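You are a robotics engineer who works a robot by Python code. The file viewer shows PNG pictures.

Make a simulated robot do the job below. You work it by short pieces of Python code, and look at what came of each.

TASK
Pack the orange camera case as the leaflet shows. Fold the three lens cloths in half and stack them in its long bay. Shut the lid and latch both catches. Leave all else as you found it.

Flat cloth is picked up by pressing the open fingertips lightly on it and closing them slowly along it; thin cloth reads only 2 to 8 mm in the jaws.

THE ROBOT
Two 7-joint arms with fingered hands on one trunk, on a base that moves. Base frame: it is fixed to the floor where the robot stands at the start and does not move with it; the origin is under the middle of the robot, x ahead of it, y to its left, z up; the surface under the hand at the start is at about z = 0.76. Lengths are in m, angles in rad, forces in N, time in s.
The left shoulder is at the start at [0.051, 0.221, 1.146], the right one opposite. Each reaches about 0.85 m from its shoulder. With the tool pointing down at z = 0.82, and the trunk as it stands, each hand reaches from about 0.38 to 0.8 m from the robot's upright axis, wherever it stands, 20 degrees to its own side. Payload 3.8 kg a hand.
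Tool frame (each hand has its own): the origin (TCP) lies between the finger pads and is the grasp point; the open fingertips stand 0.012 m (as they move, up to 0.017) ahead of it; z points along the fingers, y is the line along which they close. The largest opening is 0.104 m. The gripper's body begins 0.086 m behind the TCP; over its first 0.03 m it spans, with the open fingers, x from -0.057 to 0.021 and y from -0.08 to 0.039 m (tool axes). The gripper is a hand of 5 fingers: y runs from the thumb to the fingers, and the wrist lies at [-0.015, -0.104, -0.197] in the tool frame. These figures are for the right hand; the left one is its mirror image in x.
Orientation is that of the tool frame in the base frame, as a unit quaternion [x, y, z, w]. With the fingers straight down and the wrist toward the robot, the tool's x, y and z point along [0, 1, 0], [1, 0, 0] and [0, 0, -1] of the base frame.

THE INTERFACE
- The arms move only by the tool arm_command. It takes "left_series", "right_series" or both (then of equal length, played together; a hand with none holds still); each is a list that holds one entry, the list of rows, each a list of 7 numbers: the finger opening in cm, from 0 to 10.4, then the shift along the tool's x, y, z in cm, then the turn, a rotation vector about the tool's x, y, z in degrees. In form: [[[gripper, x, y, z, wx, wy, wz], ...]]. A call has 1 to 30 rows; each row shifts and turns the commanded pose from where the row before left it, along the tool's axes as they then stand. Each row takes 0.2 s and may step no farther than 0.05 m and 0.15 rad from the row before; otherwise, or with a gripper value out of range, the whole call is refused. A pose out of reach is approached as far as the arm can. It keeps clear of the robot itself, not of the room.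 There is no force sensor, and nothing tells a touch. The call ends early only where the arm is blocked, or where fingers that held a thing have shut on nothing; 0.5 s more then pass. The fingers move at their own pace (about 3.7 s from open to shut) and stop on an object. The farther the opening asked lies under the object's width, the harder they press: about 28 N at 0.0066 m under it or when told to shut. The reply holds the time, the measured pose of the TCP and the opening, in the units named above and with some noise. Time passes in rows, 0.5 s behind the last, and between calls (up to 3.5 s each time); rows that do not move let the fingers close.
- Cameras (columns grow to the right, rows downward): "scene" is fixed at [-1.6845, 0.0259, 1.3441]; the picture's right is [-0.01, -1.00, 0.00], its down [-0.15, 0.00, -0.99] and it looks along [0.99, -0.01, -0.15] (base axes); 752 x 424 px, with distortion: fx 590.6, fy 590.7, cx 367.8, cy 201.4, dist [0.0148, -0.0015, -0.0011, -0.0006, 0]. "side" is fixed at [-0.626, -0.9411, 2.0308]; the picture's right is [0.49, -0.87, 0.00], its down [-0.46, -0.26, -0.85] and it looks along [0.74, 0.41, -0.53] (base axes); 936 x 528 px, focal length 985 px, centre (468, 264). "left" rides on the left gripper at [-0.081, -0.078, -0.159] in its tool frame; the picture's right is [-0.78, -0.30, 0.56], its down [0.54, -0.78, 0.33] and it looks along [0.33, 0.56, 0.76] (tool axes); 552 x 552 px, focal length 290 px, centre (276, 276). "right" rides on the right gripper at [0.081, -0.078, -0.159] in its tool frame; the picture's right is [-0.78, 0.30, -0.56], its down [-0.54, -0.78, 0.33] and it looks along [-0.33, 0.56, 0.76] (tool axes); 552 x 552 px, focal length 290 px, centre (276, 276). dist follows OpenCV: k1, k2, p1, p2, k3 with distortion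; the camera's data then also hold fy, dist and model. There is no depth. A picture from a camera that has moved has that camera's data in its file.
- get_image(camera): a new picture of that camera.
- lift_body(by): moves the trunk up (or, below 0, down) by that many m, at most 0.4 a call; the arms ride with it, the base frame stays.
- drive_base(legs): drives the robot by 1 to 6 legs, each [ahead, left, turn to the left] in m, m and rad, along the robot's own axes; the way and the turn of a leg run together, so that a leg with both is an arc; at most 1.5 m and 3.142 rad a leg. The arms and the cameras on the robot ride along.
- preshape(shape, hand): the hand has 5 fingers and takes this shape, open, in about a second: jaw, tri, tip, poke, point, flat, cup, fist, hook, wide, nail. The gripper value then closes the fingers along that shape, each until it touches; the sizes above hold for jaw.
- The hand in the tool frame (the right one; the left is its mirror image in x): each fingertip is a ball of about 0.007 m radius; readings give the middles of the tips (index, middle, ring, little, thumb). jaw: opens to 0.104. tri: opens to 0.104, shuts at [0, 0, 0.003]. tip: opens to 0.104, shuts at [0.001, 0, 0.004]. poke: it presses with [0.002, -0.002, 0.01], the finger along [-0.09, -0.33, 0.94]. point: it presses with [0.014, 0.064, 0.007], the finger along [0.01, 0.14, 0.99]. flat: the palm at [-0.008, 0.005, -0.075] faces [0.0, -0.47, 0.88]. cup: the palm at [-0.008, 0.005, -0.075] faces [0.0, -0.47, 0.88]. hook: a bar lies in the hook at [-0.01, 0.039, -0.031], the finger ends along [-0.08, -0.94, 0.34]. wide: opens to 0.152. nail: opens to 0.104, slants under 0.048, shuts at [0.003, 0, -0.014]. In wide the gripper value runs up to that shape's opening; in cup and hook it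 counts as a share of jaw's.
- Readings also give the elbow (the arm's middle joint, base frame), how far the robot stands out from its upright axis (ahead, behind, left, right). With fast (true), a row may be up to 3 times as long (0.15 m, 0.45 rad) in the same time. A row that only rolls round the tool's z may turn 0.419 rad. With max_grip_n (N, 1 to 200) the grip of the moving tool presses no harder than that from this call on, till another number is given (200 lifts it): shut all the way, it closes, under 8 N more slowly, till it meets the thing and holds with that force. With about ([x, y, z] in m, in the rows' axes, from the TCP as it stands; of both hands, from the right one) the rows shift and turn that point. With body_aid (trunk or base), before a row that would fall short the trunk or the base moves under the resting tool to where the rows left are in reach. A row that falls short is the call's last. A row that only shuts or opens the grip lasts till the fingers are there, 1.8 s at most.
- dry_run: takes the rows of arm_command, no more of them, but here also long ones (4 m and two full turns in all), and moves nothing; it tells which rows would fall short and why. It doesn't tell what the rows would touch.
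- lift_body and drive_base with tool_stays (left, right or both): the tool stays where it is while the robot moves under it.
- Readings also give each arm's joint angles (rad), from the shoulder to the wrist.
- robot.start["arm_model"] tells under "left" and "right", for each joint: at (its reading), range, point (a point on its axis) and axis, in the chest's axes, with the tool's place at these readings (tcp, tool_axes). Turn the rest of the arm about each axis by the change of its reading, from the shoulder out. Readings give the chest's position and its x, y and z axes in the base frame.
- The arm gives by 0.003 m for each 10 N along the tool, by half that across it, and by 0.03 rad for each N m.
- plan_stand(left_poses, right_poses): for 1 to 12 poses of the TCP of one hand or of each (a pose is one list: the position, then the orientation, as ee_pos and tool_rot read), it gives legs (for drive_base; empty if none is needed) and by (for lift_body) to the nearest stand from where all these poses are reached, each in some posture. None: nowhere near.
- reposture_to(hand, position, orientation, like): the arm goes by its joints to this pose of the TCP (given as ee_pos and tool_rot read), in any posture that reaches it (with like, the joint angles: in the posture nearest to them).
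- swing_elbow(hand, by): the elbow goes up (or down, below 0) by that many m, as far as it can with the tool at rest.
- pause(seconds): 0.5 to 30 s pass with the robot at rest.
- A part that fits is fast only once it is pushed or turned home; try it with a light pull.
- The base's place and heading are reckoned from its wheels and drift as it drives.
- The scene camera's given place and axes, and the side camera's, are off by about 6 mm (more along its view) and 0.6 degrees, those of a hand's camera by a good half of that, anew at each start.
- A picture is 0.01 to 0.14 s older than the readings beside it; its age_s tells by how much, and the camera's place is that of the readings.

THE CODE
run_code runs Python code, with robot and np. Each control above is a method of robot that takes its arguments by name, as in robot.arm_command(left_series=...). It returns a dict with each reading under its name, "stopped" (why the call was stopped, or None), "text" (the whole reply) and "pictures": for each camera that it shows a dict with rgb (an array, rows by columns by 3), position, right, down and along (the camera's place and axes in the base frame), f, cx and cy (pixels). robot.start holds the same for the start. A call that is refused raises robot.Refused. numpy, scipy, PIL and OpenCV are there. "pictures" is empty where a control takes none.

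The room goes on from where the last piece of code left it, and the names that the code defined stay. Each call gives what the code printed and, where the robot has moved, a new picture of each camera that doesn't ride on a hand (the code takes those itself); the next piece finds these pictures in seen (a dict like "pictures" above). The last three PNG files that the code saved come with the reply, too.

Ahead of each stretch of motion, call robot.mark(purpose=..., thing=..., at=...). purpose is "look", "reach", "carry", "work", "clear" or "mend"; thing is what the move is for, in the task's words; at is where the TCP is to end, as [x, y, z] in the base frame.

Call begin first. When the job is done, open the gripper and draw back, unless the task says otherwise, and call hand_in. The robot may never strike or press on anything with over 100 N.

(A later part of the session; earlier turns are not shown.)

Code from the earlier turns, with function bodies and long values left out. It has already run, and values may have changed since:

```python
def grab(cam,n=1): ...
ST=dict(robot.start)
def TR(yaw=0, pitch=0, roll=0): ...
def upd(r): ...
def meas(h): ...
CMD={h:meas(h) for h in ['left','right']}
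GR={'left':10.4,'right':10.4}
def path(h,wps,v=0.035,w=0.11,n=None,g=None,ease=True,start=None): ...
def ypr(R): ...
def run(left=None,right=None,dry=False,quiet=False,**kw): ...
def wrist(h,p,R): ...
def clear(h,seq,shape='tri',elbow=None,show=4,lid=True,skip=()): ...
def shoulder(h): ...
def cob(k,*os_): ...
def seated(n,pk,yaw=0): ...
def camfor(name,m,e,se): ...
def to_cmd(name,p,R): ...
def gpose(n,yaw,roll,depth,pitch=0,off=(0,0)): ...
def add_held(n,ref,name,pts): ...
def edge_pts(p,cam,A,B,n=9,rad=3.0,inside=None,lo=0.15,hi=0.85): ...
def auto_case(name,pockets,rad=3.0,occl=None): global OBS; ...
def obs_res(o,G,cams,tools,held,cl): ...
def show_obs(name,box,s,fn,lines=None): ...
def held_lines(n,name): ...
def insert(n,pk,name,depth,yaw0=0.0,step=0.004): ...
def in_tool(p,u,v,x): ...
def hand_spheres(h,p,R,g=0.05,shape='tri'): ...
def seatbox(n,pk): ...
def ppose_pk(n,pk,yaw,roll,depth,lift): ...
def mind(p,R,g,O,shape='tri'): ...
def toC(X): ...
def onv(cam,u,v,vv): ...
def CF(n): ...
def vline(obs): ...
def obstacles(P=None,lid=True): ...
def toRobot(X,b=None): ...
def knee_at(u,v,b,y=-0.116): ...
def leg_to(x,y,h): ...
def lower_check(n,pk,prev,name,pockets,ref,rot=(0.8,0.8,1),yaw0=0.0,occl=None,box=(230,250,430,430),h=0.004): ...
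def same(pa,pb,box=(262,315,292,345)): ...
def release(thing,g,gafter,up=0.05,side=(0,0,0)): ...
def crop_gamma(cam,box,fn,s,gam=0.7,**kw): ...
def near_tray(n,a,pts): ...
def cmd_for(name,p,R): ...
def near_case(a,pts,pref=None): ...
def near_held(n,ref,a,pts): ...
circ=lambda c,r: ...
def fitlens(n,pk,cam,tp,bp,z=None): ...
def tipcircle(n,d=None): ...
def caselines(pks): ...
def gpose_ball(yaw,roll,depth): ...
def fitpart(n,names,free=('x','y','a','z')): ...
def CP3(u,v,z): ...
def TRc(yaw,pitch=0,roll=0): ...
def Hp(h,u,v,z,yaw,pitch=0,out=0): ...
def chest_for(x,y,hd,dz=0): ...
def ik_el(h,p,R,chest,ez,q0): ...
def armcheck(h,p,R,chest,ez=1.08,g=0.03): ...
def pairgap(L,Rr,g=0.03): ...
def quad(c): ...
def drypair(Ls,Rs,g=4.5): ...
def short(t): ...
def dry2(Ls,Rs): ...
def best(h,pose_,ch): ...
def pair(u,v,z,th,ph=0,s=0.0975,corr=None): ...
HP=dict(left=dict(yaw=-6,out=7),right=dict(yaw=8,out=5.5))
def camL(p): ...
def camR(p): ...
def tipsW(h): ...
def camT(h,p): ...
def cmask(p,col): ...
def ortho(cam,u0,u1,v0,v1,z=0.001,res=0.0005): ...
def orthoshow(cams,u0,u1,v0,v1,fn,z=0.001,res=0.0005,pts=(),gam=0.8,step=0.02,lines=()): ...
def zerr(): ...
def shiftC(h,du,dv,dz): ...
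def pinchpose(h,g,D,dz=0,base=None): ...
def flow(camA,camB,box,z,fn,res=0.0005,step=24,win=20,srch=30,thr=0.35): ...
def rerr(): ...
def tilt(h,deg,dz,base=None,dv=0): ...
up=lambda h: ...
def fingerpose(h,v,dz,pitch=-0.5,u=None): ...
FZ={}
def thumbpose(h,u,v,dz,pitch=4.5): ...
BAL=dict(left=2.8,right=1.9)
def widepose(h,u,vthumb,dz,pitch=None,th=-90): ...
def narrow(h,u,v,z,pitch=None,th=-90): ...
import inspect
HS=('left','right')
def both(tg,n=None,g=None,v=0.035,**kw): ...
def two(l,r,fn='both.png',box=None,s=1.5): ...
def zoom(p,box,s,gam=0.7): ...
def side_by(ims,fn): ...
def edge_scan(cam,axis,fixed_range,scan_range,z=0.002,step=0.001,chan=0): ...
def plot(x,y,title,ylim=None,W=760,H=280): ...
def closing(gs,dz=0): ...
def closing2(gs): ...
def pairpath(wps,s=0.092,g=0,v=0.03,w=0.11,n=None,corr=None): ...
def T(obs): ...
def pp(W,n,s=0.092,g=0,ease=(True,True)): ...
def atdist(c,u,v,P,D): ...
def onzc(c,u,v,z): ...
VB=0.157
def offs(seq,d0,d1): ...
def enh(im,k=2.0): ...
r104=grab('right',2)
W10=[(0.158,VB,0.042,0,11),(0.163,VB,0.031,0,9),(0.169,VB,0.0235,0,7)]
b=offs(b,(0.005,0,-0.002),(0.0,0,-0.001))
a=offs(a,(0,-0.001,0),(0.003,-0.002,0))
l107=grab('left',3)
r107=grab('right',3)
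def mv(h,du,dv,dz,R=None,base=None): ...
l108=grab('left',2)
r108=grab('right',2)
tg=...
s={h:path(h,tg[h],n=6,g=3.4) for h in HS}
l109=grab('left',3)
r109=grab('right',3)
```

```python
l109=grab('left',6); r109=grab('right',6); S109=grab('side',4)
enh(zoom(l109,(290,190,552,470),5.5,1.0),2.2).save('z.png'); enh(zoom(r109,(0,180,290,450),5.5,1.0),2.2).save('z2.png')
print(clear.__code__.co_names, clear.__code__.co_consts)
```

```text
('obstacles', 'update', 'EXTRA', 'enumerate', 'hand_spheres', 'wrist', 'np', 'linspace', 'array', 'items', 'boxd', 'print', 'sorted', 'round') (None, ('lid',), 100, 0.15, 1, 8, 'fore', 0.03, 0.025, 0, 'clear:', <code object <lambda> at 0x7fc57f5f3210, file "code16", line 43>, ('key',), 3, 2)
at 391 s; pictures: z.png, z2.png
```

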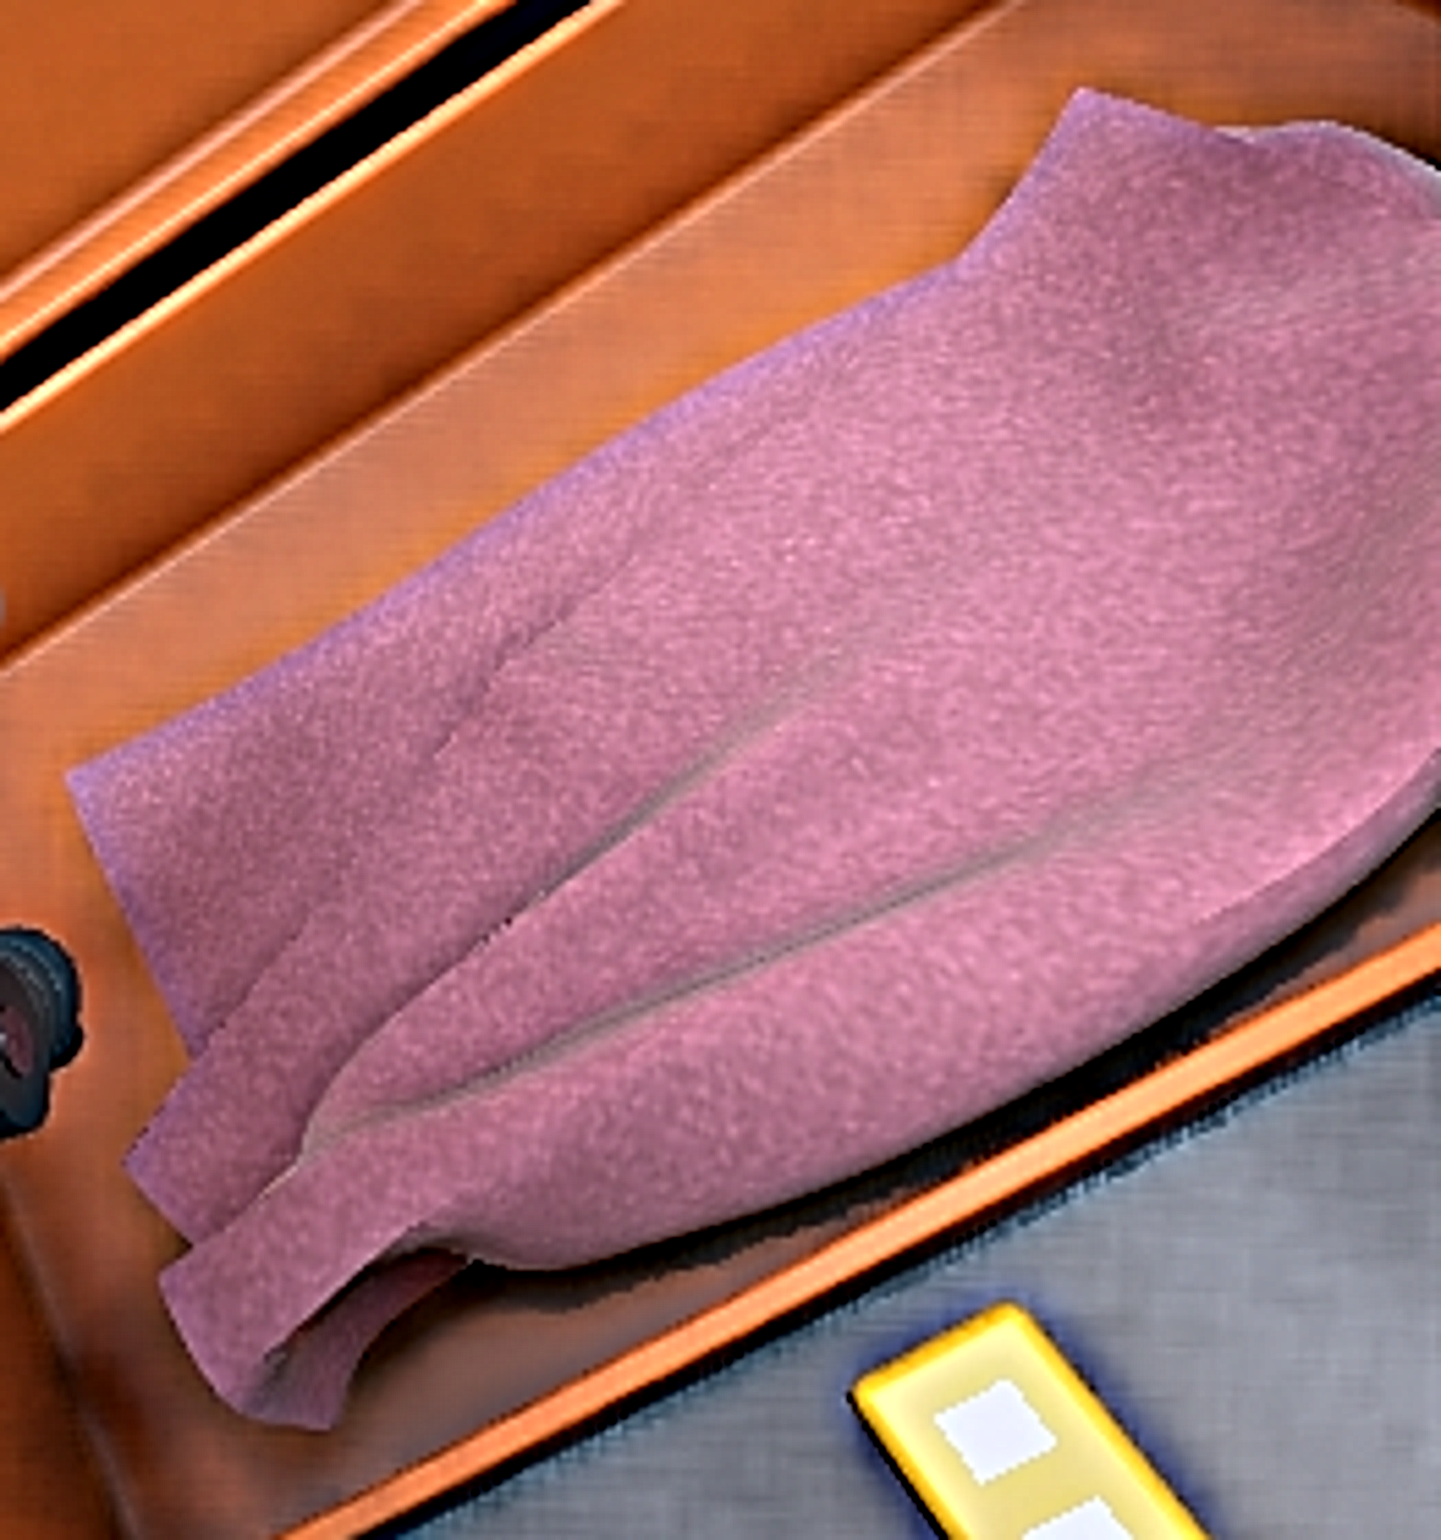

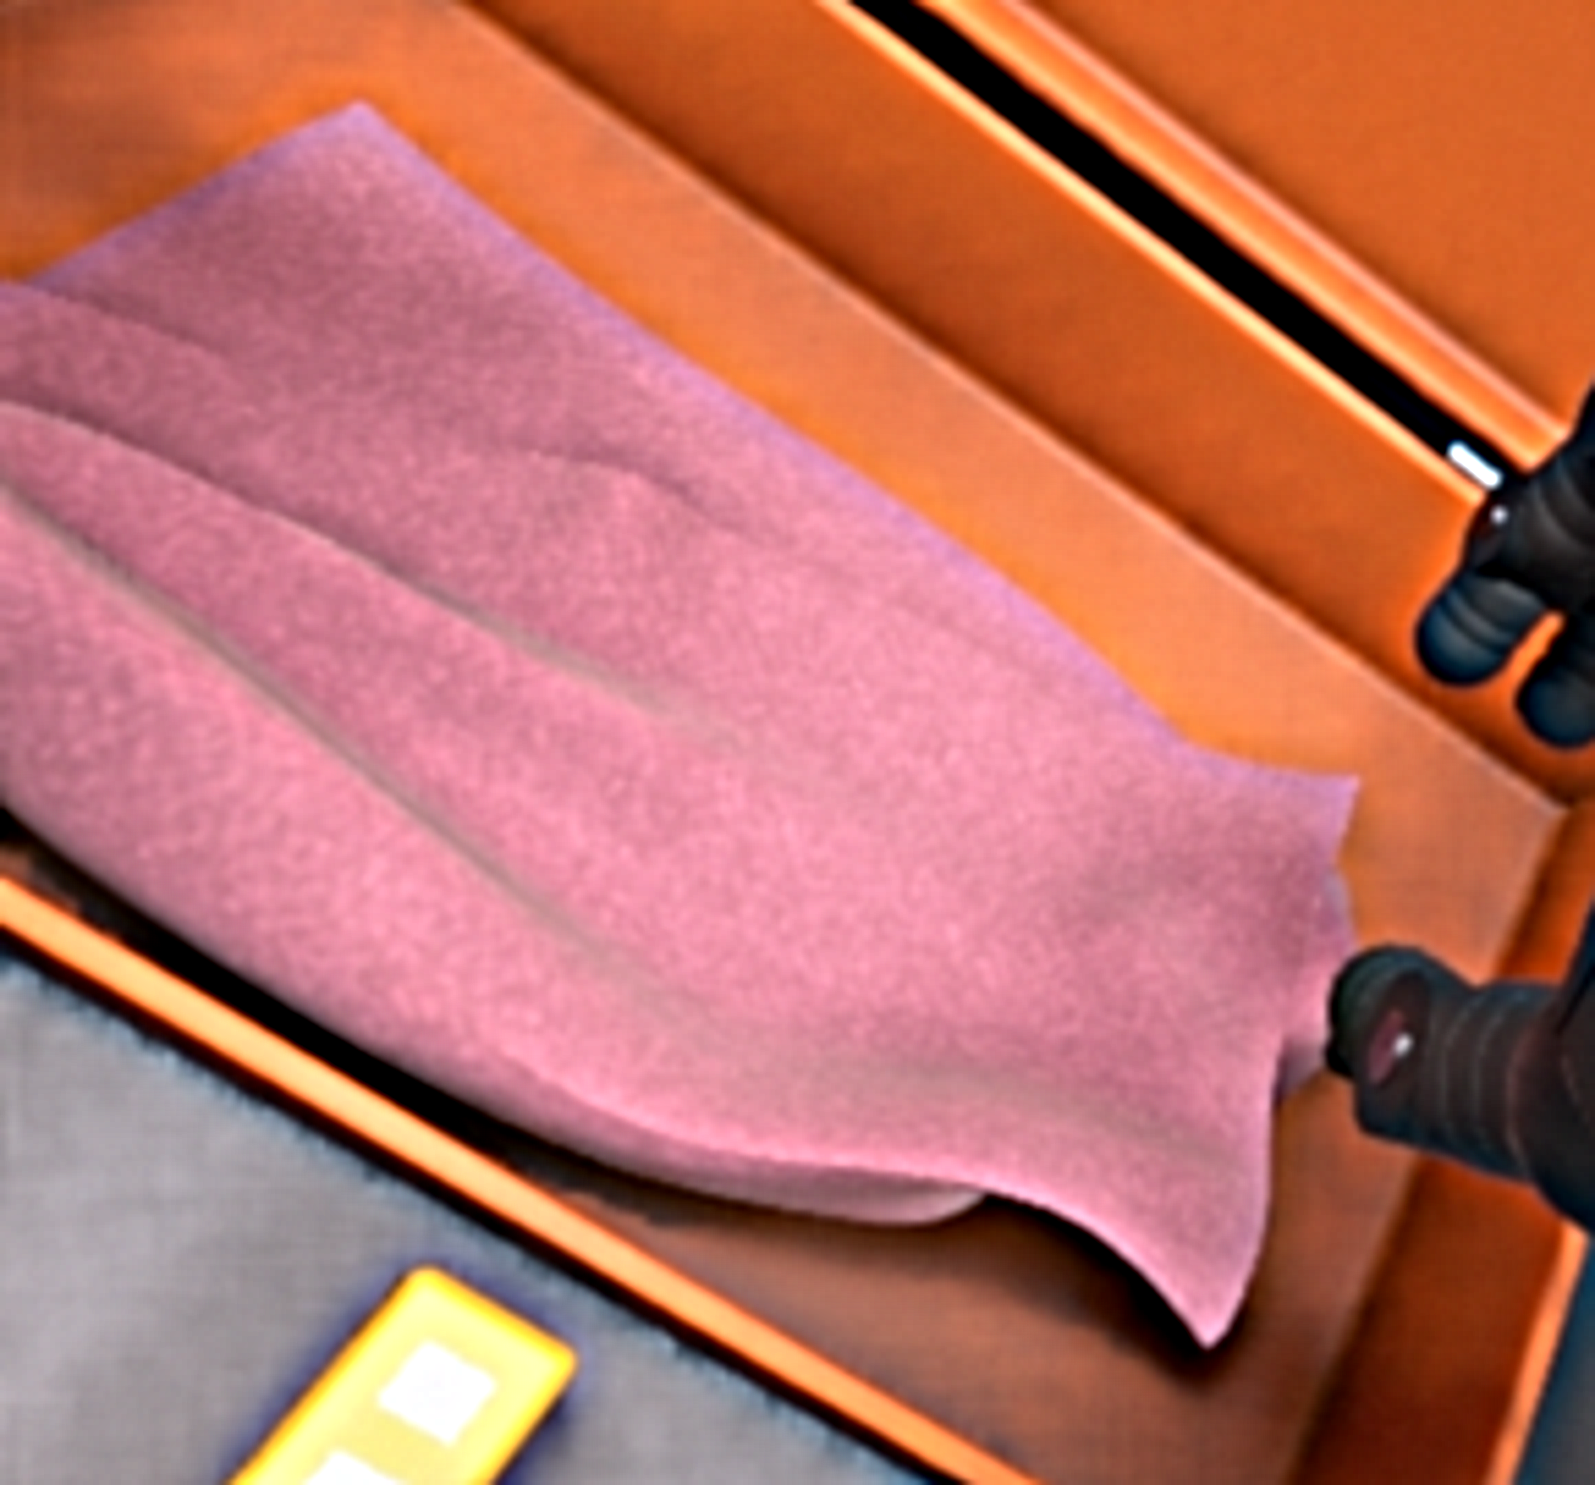

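```python
Rc=camT('right',r104); print('ear',np.round(onzc(Rc,(1120-828)/1.5,645/1.5,0.008),4),np.round(onzc(Rc,(1160-828)/1.5,660/1.5,0.008),4))
Lc=camT('left',l109); Rc=camT('right',r109)
for nm,(x,y) in {'top left corner':(125,1163),'top edge a':(200,1055),'top edge b':(330,905),'top edge c':(500,665),'ridge2 a':(320,1110),'ridge2 b':(500,925),'crest left':(162,1280),'bottom left corner':(68,775)}.items():
    print(nm,np.round(onzc(Lc,290+x/5.5,190+y/5.5,0.009),4),np.round(onzc(Lc,290+x/5.5,190+y/5.5,0.02),4))
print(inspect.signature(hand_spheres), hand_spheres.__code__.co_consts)
for k,v in obstacles().items(): print(k,v if not hasattr(v,'__len__') else [np.round(x,3).tolist() if hasattr(x,'shape') else x for x in v])
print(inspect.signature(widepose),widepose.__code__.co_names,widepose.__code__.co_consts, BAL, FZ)
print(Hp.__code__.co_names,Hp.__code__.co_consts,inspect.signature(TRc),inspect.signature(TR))
```

```text
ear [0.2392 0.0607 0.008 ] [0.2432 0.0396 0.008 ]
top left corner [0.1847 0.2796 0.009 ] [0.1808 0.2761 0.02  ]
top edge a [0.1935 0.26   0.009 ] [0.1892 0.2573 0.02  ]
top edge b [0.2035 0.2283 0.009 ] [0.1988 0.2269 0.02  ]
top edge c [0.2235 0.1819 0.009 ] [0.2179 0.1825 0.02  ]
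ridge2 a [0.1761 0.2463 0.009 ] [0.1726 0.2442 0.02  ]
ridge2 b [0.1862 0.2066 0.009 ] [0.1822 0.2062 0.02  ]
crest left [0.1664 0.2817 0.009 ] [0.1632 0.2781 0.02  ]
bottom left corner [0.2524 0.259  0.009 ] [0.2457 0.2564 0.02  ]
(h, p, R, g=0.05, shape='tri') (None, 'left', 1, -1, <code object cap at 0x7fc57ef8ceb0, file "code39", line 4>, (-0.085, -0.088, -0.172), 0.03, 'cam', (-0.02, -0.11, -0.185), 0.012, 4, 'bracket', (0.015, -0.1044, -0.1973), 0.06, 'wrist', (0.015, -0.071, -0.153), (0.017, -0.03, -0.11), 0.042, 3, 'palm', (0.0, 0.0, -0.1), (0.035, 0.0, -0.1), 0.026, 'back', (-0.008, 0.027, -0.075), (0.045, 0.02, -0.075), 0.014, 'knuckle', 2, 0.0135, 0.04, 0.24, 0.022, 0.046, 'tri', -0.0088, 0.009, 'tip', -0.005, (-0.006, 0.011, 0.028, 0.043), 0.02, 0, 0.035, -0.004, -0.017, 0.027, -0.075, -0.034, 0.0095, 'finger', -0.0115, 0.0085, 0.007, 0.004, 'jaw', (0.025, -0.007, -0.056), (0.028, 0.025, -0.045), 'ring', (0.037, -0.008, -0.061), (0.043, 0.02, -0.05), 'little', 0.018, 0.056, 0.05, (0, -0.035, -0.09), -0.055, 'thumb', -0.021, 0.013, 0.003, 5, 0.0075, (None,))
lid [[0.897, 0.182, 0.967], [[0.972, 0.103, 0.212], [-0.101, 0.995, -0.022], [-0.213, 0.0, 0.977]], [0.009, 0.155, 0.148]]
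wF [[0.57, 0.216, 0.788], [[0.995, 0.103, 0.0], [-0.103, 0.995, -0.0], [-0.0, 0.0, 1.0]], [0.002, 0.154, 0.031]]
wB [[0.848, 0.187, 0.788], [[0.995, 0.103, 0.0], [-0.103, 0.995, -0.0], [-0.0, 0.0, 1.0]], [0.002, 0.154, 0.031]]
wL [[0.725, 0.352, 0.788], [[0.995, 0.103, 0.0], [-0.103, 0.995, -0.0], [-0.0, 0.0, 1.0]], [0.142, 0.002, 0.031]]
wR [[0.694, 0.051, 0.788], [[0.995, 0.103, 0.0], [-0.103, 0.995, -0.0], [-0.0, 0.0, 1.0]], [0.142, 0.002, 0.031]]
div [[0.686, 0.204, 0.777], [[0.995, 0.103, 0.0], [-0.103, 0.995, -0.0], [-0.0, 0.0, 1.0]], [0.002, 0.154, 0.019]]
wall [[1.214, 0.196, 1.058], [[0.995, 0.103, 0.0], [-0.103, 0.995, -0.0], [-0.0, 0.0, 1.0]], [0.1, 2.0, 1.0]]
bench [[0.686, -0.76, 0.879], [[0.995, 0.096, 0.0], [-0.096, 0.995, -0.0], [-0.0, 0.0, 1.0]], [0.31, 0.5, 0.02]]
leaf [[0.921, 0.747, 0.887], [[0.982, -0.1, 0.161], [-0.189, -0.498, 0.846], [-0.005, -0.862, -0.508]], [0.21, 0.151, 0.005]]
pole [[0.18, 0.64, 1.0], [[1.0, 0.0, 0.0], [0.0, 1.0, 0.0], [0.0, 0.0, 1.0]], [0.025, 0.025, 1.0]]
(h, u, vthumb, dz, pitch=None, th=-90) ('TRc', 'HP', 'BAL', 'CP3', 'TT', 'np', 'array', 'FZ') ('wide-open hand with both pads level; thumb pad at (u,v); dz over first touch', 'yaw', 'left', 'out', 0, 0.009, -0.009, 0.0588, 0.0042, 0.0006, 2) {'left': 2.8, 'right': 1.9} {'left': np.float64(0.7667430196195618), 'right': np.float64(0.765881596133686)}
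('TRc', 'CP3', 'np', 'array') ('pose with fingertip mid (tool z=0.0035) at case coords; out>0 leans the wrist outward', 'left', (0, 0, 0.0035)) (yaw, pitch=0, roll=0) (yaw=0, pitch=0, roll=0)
at 391 s; pictures: none, as the robot has not moved
```

```python
robot.mark(purpose='reach',thing='pink lens cloth, upper corner (left); teal lens cloth (right)',at=CP3(0.19,0.243,0.02).tolist())
r=robot.preshape(shape='point',hand='left'); upd(r)
r=robot.preshape(shape='tip',hand='right'); upd(r)
GR['left']=10.4; GR['right']=10.4
print(r['left_fingertips'],r['left_grip_width'],r['right_fingertips'],r['right_grip_width'])
TP=np.array(r['left_fingertips'][0])
def pointpose(u,v,z,yaw=5,pitch=-20,out=-16):
    _,R=Hp('left',u,v,z,yaw,pitch,out); return CP3(u,v,z)-R@TP,R
p,R=pointpose(0.19,0.243,0.015); print(np.round(toC(p),3),np.round(ypr(R),1),[np.round(toC(p+R@np.array(t)),3) for t in r['left_fingertips']],np.round(toC(wrist('left',p,R)),3))
p,R=pointpose(0.243,0.227,0.015,pitch=-12); print(np.round(toC(p),3),np.round(ypr(R),1),[np.round(toC(p+R@np.array(t)),3) for t in r['left_fingertips']],np.round(toC(p+R@np.array([-0.008,0.06,-0.07])),3))
l110=grab('left',1); r110=grab('right',1); two(l110,r110)
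```

```text
[[-0.0137, 0.0624, 0.0002], [0.0094, -0.0065, -0.0569], [0.0251, -0.0101, -0.0628], [0.0371, -0.01, -0.0673], [-0.019, 0.031, -0.0272]] 0.0 [[0.0002, 0.0579, 0.002], [-0.0093, -0.0041, -0.0438], [-0.0253, -0.0073, -0.0566], [-0.0365, -0.0079, -0.062], [-0.0004, -0.0586, 0.0012]] 0.0935
[0.132 0.251 0.04 ] [ -0.9 -20.   16. ] [array([0.19 , 0.243, 0.015]), array([0.146, 0.246, 0.096]), array([0.145, 0.259, 0.107]), array([0.146, 0.27 , 0.114]), array([0.17 , 0.229, 0.049])] [0.104 0.208 0.258]
[0.182 0.235 0.032] [ -0.9 -12.   16. ] [array([0.243, 0.227, 0.015]), array([0.188, 0.229, 0.089]), array([0.185, 0.242, 0.1  ]), array([0.186, 0.252, 0.107]), array([0.219, 0.212, 0.046])] [0.256 0.214 0.083]
at 395 s; pictures: scene, side, both.png
```

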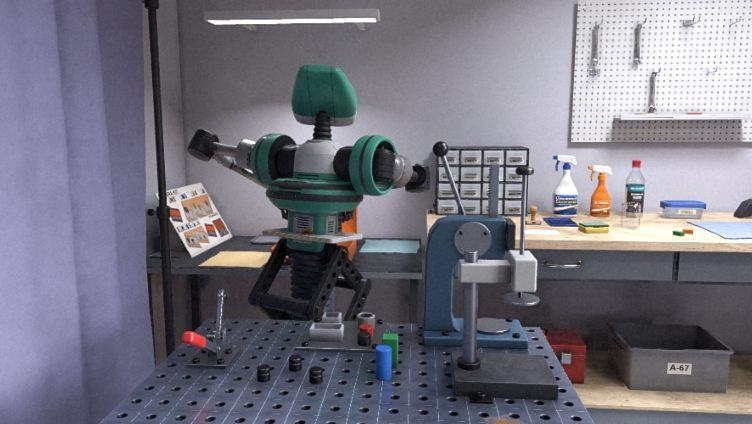

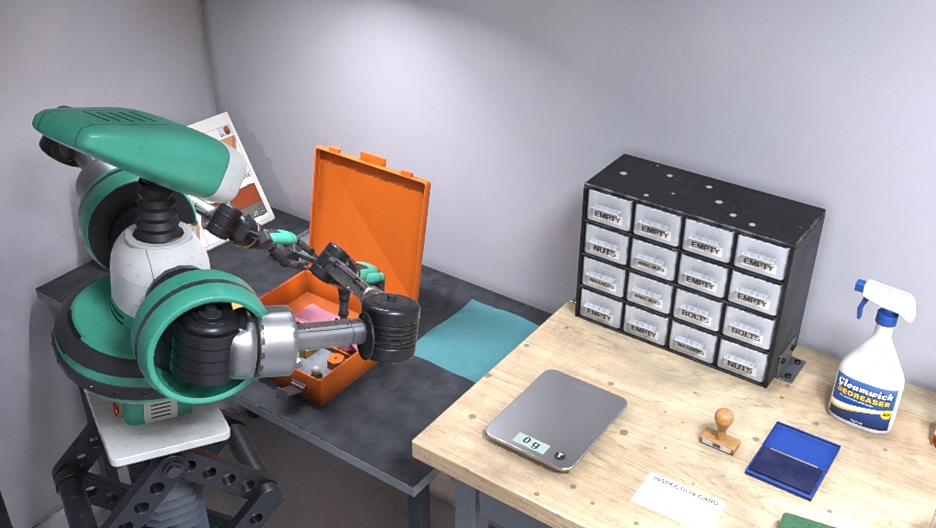

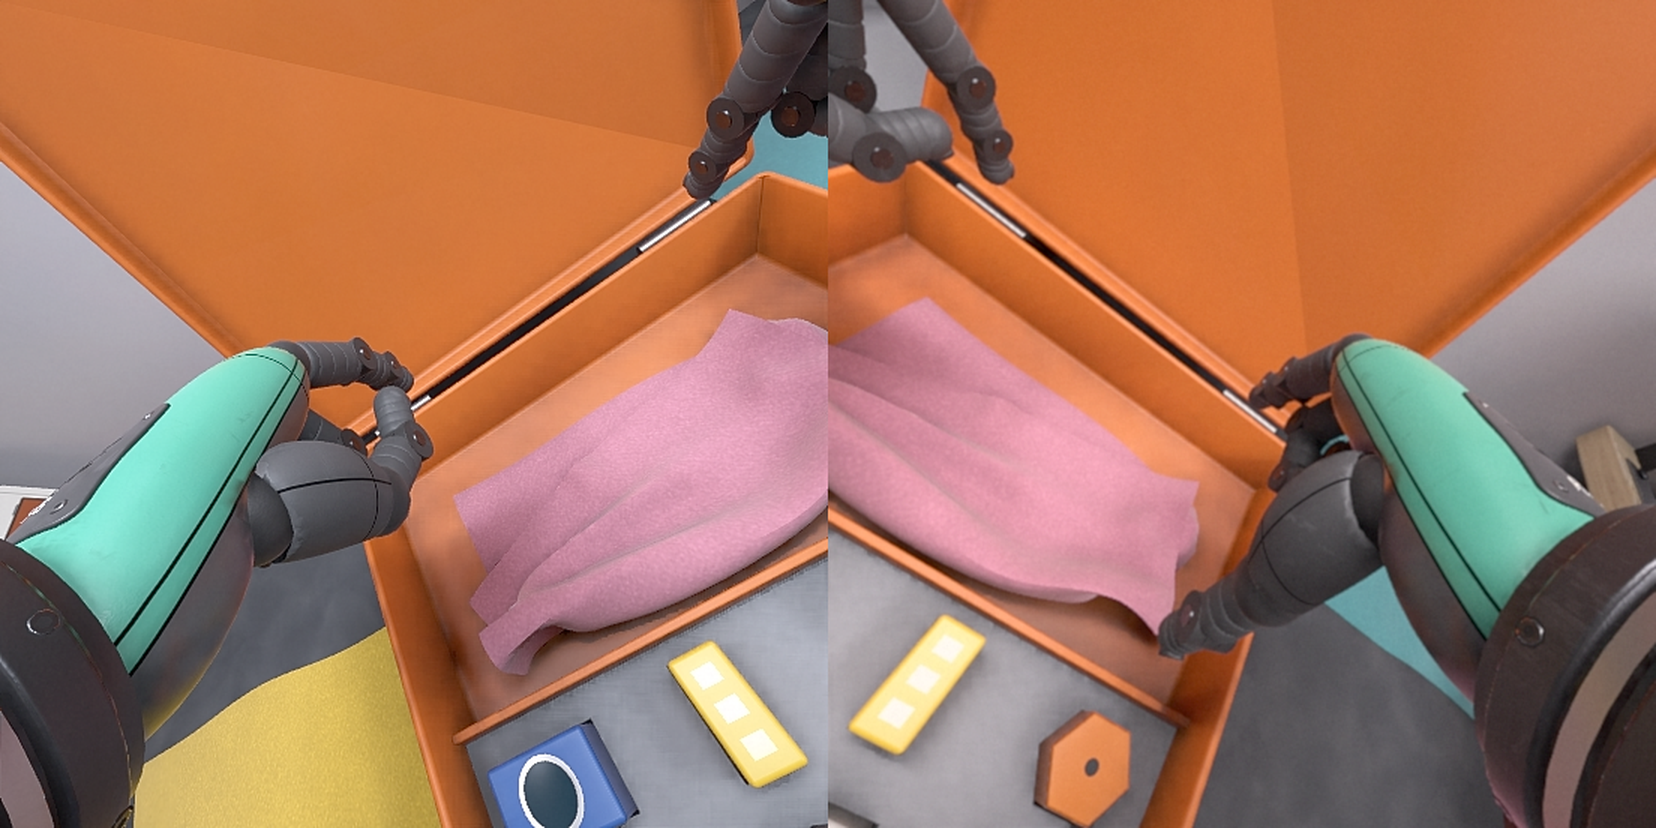

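```python
def hp2(h,u,v,z,th=-90,pitch=0.7,out=None,toe=None):
    # pose whose TCP is at case (u,v), z absolute above table
    _,R=Hp(h,u,v,z,th+(HP[h]['yaw'] if toe is None else toe),pitch,HP[h]['out'] if out is None else out)
    return CP3(u,v,z),R
print(np.round(ypr(hp2('right',0,0,0)[1]),1),np.round(ypr(hp2('left',0,0,0)[1]),1))
tgR=[hp2('right',0.19,0.02,0.125,th=-18,pitch=5),hp2('right',0.21,-0.07,0.115,th=-55,pitch=3),hp2('right',0.24,-0.13,0.075,th=-82,pitch=1.5),hp2('right',0.252,-0.146,0.035,th=-90,pitch=0.9)]
b=path('right',tgR,n=14,g=6.5)
p0,R0=CMD['left']; t0=toC(p0+R0@TP); print(t0)
tgL=[pointpose(0.225,0.245,0.10,yaw=-2,pitch=-2,out=2),pointpose(0.2,0.244,0.065,yaw=3,pitch=-15,out=-10),pointpose(0.191,0.243,0.028)]
a=[(p0,R0,10.4)]*3+path('left',tgL,n=11,g=10.4)
print(dry2(a,b)); clear('right',b,shape='tip'); print([round(float(pairgap(x[:2],y[:2])[0] if isinstance(pairgap(x[:2],y[:2]),tuple) else pairgap(x[:2],y[:2])),3) for x,y in zip(a,b)])
print([round(float(np.linalg.norm(wrist('right',p,R)-shoulder('right'))),3) for p,R,g in b])
```

```text
[-87.9   0.7   5.5] [-101.9    0.7   -7. ]
[0.2556 0.2289 0.1228]
every row is in reach
clear: [('lid', np.float64(0.017), 'cam', 12), ('wR', np.float64(0.049), 'thumb', 5), ('wB', np.float64(0.069), 'finger', 0), ('div', np.float64(0.07), 'thumb', 0)]
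[0.019, 0.025, 0.033, 0.044, 0.058, 0.072, 0.085, 0.091, 0.088, 0.086, 0.087, 0.091, 0.096, 0.099]
[0.465, 0.459, 0.457, 0.459, 0.463, 0.47, 0.479, 0.49, 0.502, 0.519, 0.539, 0.561, 0.584, 0.596]
at 397 s; pictures: scene, side
```

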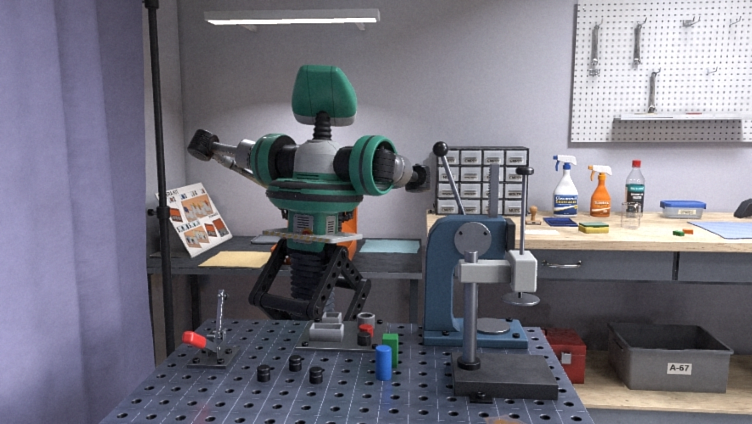

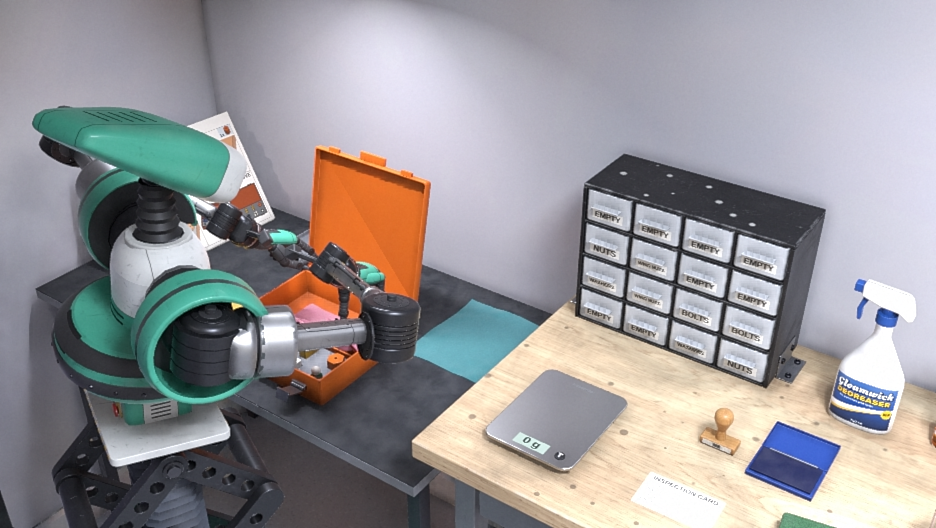

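```python
tgR=[hp2('right',0.19,0.02,0.125,th=-18,pitch=5),hp2('right',0.208,-0.07,0.115,th=-55,pitch=3),hp2('right',0.236,-0.132,0.075,th=-80,pitch=1.5,out=7),hp2('right',0.25,-0.146,0.035,th=-87,pitch=0.9,out=7)]
b=path('right',tgR,n=14,g=6.5); clear('right',b,shape='tip')
run(a,b,quiet=True)
print(zerr(), rerr(), [ST[h+'_grip_width'] for h in HS], ST['stopped'], ST['left_fingertips'], ST['right_fingertips'])
l111=grab('left',3); r111=grab('right',3); two(l111,r111)
def tipL():
    p,R=meas('left'); return p+R@np.array(ST['left_fingertips'][0])
print(np.round(toC(tipL()),4))
orthoshow([camT('left',l111)],0.11,0.30,0.1,0.31,'o.png',z=0.009,res=0.00025,pts=[toC(tipL())[:2]])
orthoshow([camT('right',r111)],0.19,0.50,-0.30,0.0,'o2.png',z=0.001)
```

```text
clear: [('lid', np.float64(0.022), 'cam', 13), ('wR', np.float64(0.049), 'thumb', 5), ('wB', np.float64(0.069), 'finger', 0), ('div', np.float64(0.07), 'thumb', 0)]
NOTE ["left joints allow a turn about the tool's z of: [4.014, -1.745]", "right joints allow a turn about the tool's z of: [0.349, -1.745]"]
{'left': np.float64(0.5), 'right': np.float64(1.2)} {'left': [-0.24, -0.02, 0.14], 'right': [-0.22, 0.18, -0.13]} [0.0, 0.0643] None [[-0.0137, 0.0624, 0.0002], [0.0094, -0.0065, -0.0569], [0.0251, -0.0101, -0.0628], [0.0371, -0.01, -0.0673], [-0.019, 0.031, -0.0272]] [[0.0005, 0.0391, 0.0047], [-0.0095, -0.0039, -0.0474], [-0.0253, -0.0073, -0.0566], [-0.0365, -0.0079, -0.062], [-0.0003, -0.0394, 0.0027]]
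[0.1908 0.2435 0.0287]
at 402 s; pictures: scene, side, both.png, o.png, o2.png
```

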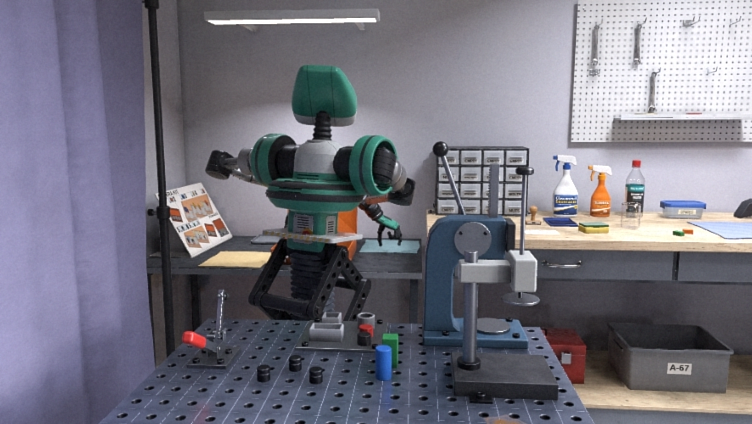

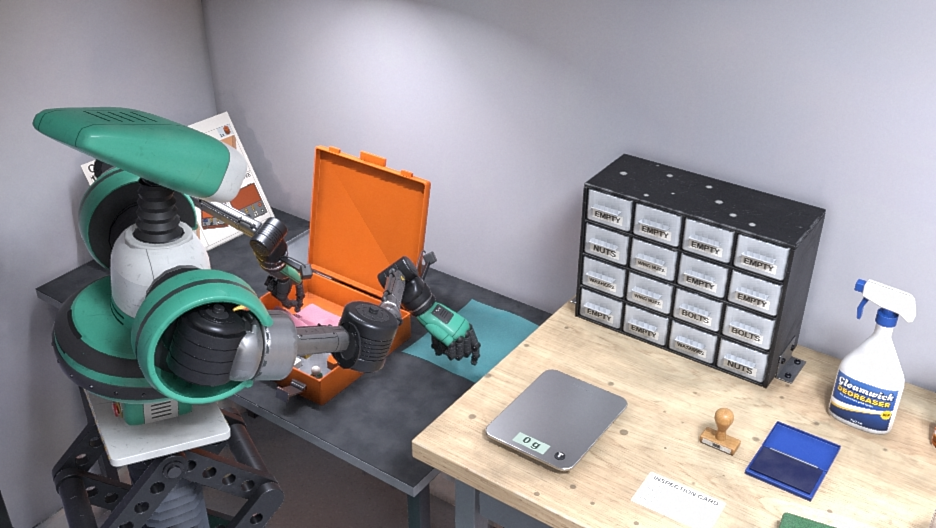

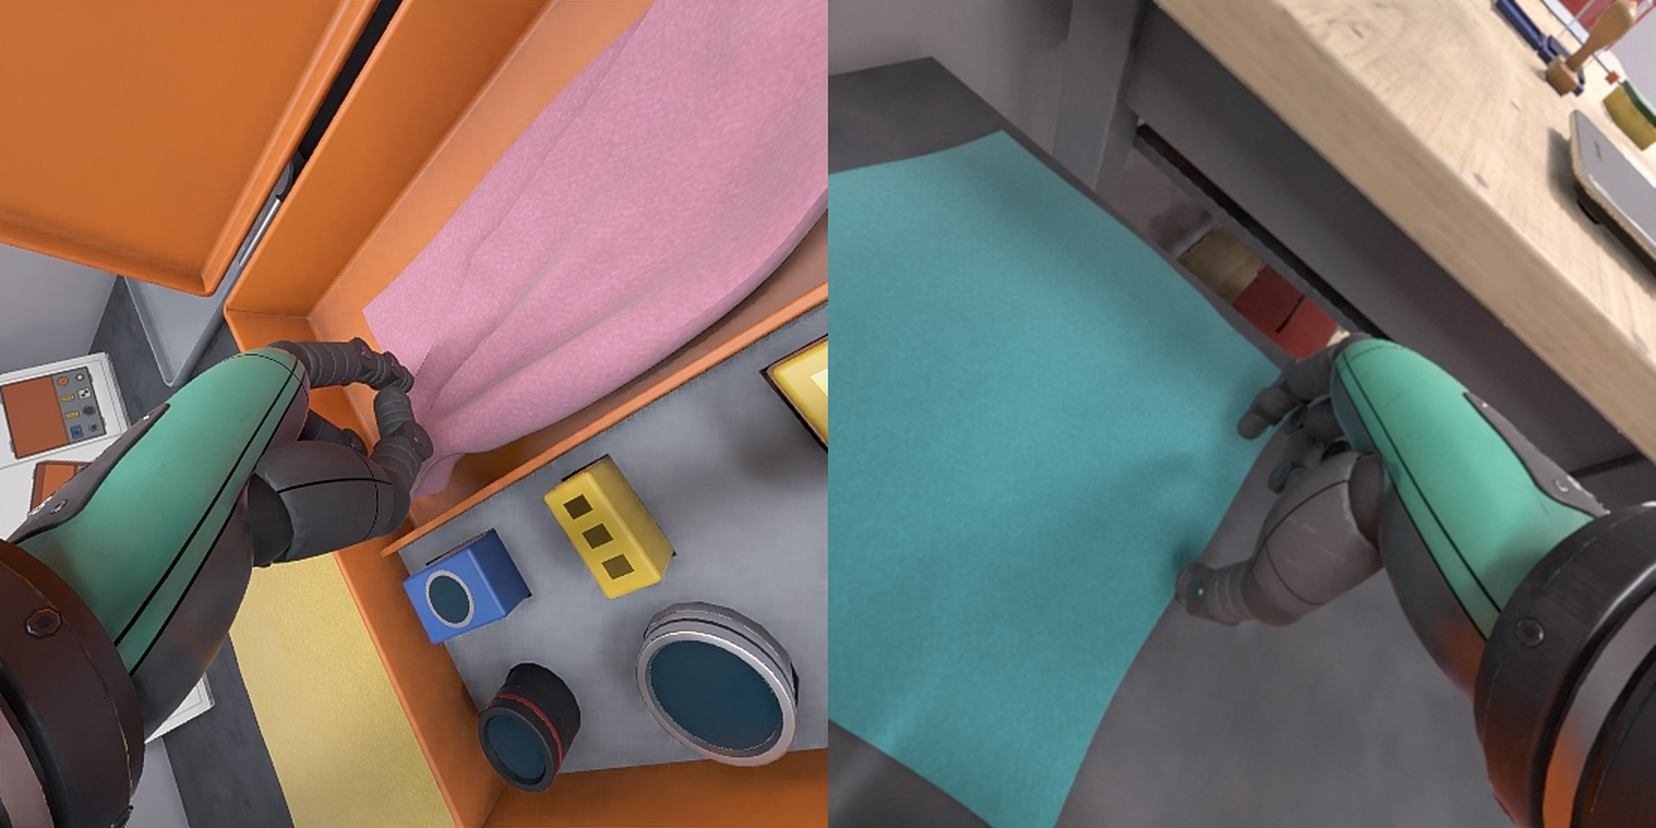

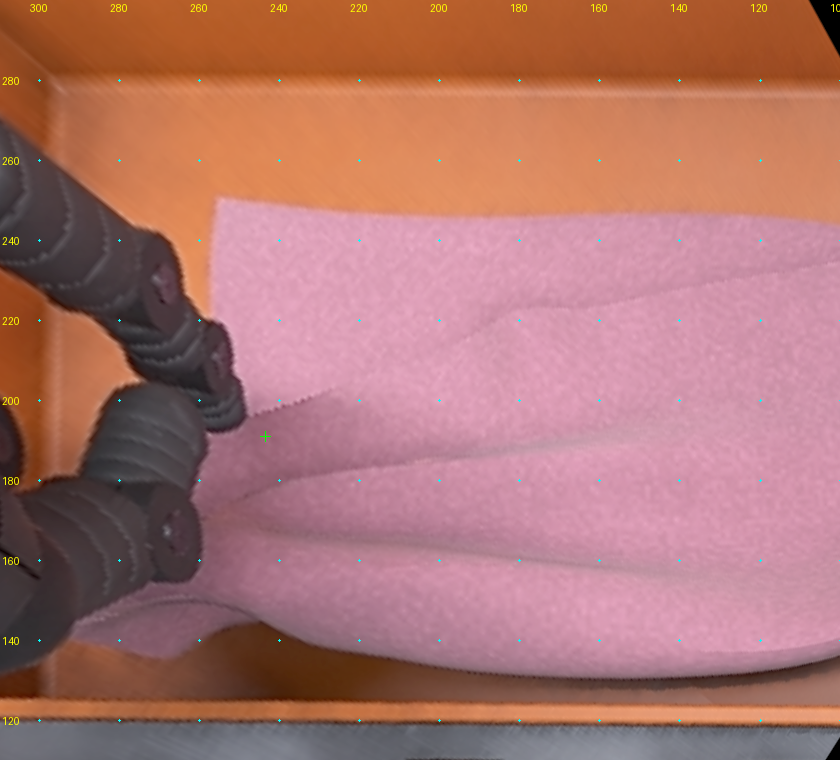

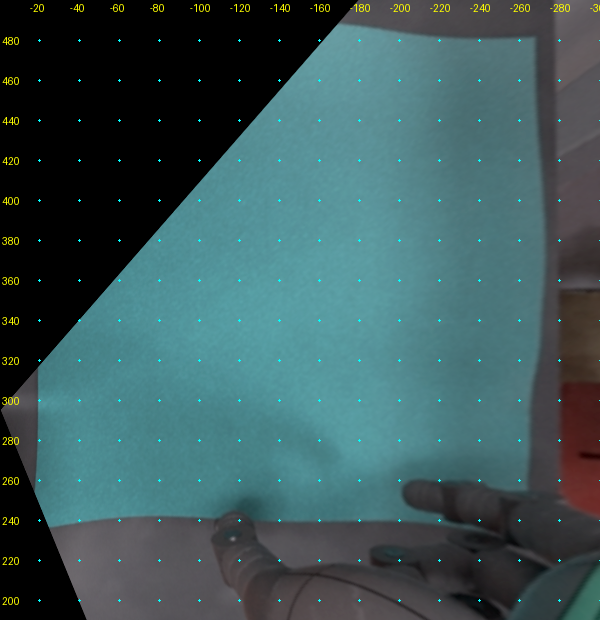

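```python
PL=[0.189,0.243,0.0165]; PR=[0.262,-0.142,0.0145]
def posR(u,v,z,th=-87,out=7,pitch=1.6): return hp2('right',u,v,z,th=th,pitch=pitch,out=out)
a=path('left',[pointpose(*PL)],n=3,g=10.4); b=path('right',[posR(*PR)],n=3,g=6.5)
print(dry2(a,b)); clear('right',b,shape='tip')
run(a,b,quiet=True); z0=zerr(); print(z0,np.round(toC(tipL()),4),np.round(toC(meas('right')[0]),4))
base={h:float(z0[h]) for h in HS}; done={h:False for h in HS}
for k in range(5):
    if not done['left']: PL[2]-=0.0015
    if not done['right']: PR[2]-=0.0015
    run([(*pointpose(*PL),10.4)],[(*posR(*PR),6.5)],quiet=True); z=zerr()
    print(k,PL[2],PR[2],z,np.round(toC(tipL()),4),np.round(toC(meas('right')[0]),4),ST['right_grip_width'])
    for h in HS:
        if z[h]-base[h]>=0.55: done[h]=True
    if all(done.values()): break
l112=grab('left',3); r112=grab('right',3); two(l112,r112)
```

```text
every row is in reach
clear: [('lid', np.float64(0.01), 'cam', 2), ('wR', np.float64(0.075), 'thumb', 2), ('wB', np.float64(0.081), 'thumb', 2), ('bench', np.float64(0.113), 'finger', 0)]
NOTE ["left joints allow a turn about the tool's z of: [4.014, -1.745]", "right joints allow a turn about the tool's z of: [0.175, -1.745]"]
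{'left': np.float64(0.4), 'right': np.float64(1.2)} [0.1885 0.2431 0.0169] [ 0.2627 -0.1428  0.0157]
NOTE ["left joints allow a turn about the tool's z of: [4.014, -1.745]", "right joints allow a turn about the tool's z of: [0.175, -1.745]"]
0 0.015000000000000001 0.013000000000000001 {'left': np.float64(0.4), 'right': np.float64(1.2)} [0.1893 0.2431 0.0155] [ 0.2629 -0.1428  0.0142] 0.0643
NOTE ["left joints allow a turn about the tool's z of: [4.014, -1.745]", "right joints allow a turn about the tool's z of: [0.175, -1.745]"]
1 0.013500000000000002 0.011500000000000002 {'left': np.float64(0.5), 'right': np.float64(1.5)} [0.1892 0.2433 0.0141] [ 0.263  -0.1429  0.013 ] 0.0643
NOTE ["left joints allow a turn about the tool's z of: [4.014, -1.745]", "right joints allow a turn about the tool's z of: [0.175, -1.745]"]
2 0.012000000000000002 0.010000000000000002 {'left': np.float64(1.0), 'right': np.float64(1.5)} [0.1894 0.2432 0.0138] [ 0.2623 -0.1433  0.0115] 0.0646
NOTE ["left joints allow a turn about the tool's z of: [4.014, -1.745]", "right joints allow a turn about the tool's z of: [0.175, -1.745]"]
3 0.012000000000000002 0.008500000000000002 {'left': np.float64(1.1), 'right': np.float64(2.5)} [0.189  0.2431 0.014 ] [ 0.262  -0.1432  0.011 ] 0.0646
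at 406 s; pictures: scene, side, both.png
```

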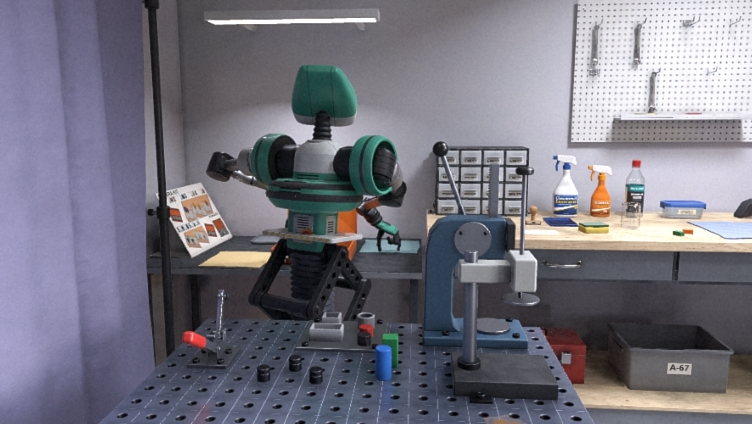

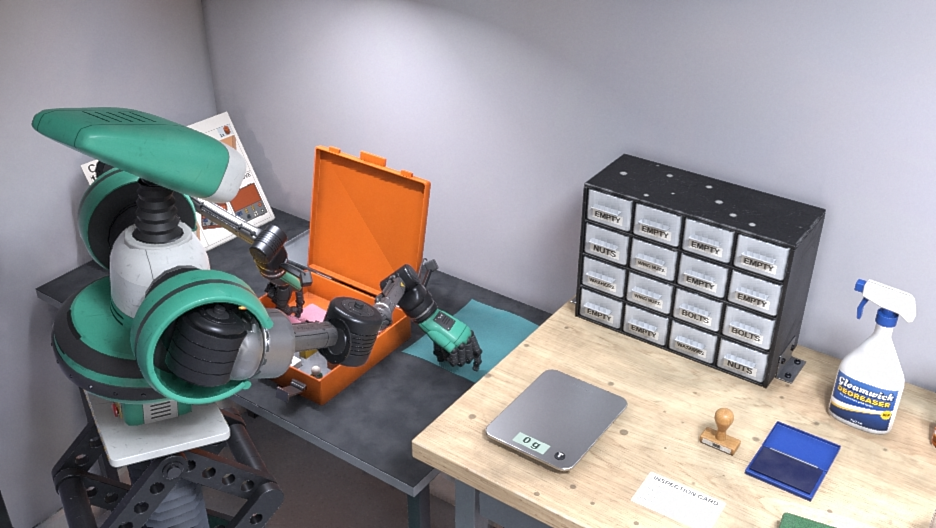

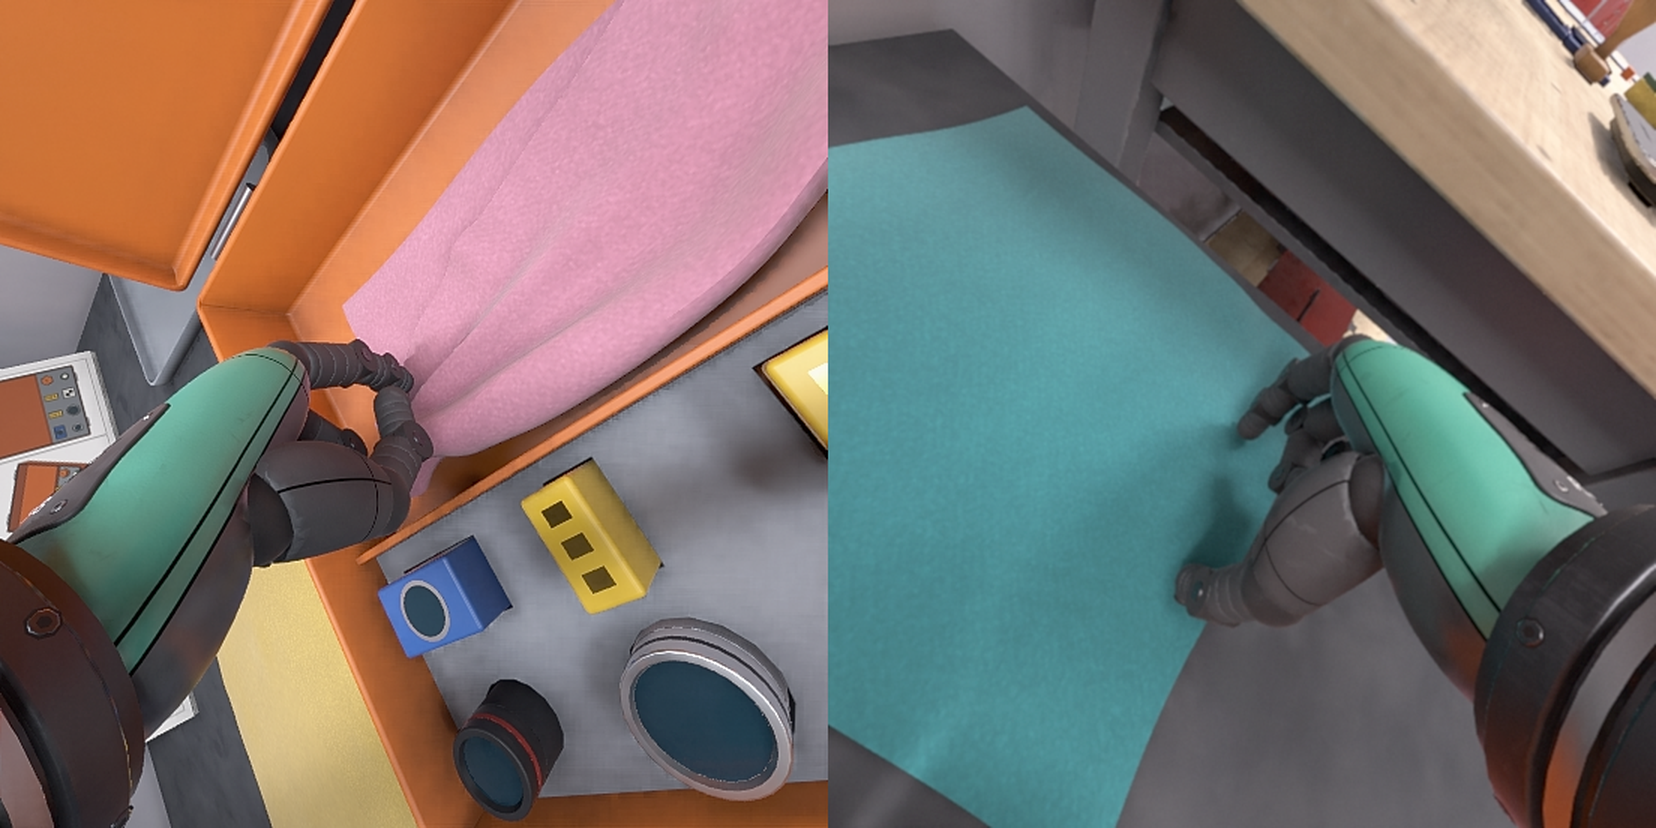

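```python
robot.mark(purpose='work',thing='smooth the pink cloth edge to edge; slide the teal cloth within reach',at=CP3(0.243,0.227,0.013).tolist())
PL=[0.211,0.237,0.0127]; PR=[0.212,-0.1425,0.009]
a=path('left',[pointpose(*PL,pitch=-18)],n=5,g=10.4); b=path('right',[posR(*PR,th=-88,out=6.5)],n=5,g=6.5)
run(a,b,quiet=True); print(zerr(),np.round(toC(tipL()),4),np.round(toC(meas('right')[0]),4),ST['right_grip_width'],ST['stopped'])
l113=grab('left',3); r113=grab('right',3); two(l113,r113)
orthoshow([camT('left',l112),camT('left',l113)],0.11,0.30,0.1,0.31,'o.png',z=0.007,res=0.0003)
orthoshow([camT('right',r113)],0.15,0.50,-0.30,0.0,'o2.png',z=0.001)
```

```text
NOTE ["left joints allow a turn about the tool's z of: [4.014, -1.745]", "right joints allow a turn about the tool's z of: [0.524, -2.094]"]
{'left': np.float64(0.4), 'right': np.float64(2.0)} [0.2124 0.2351 0.0124] [ 0.2128 -0.1439  0.011 ] 0.0643 None
at 408 s; pictures: scene, side, both.png, o.png, o2.png
```

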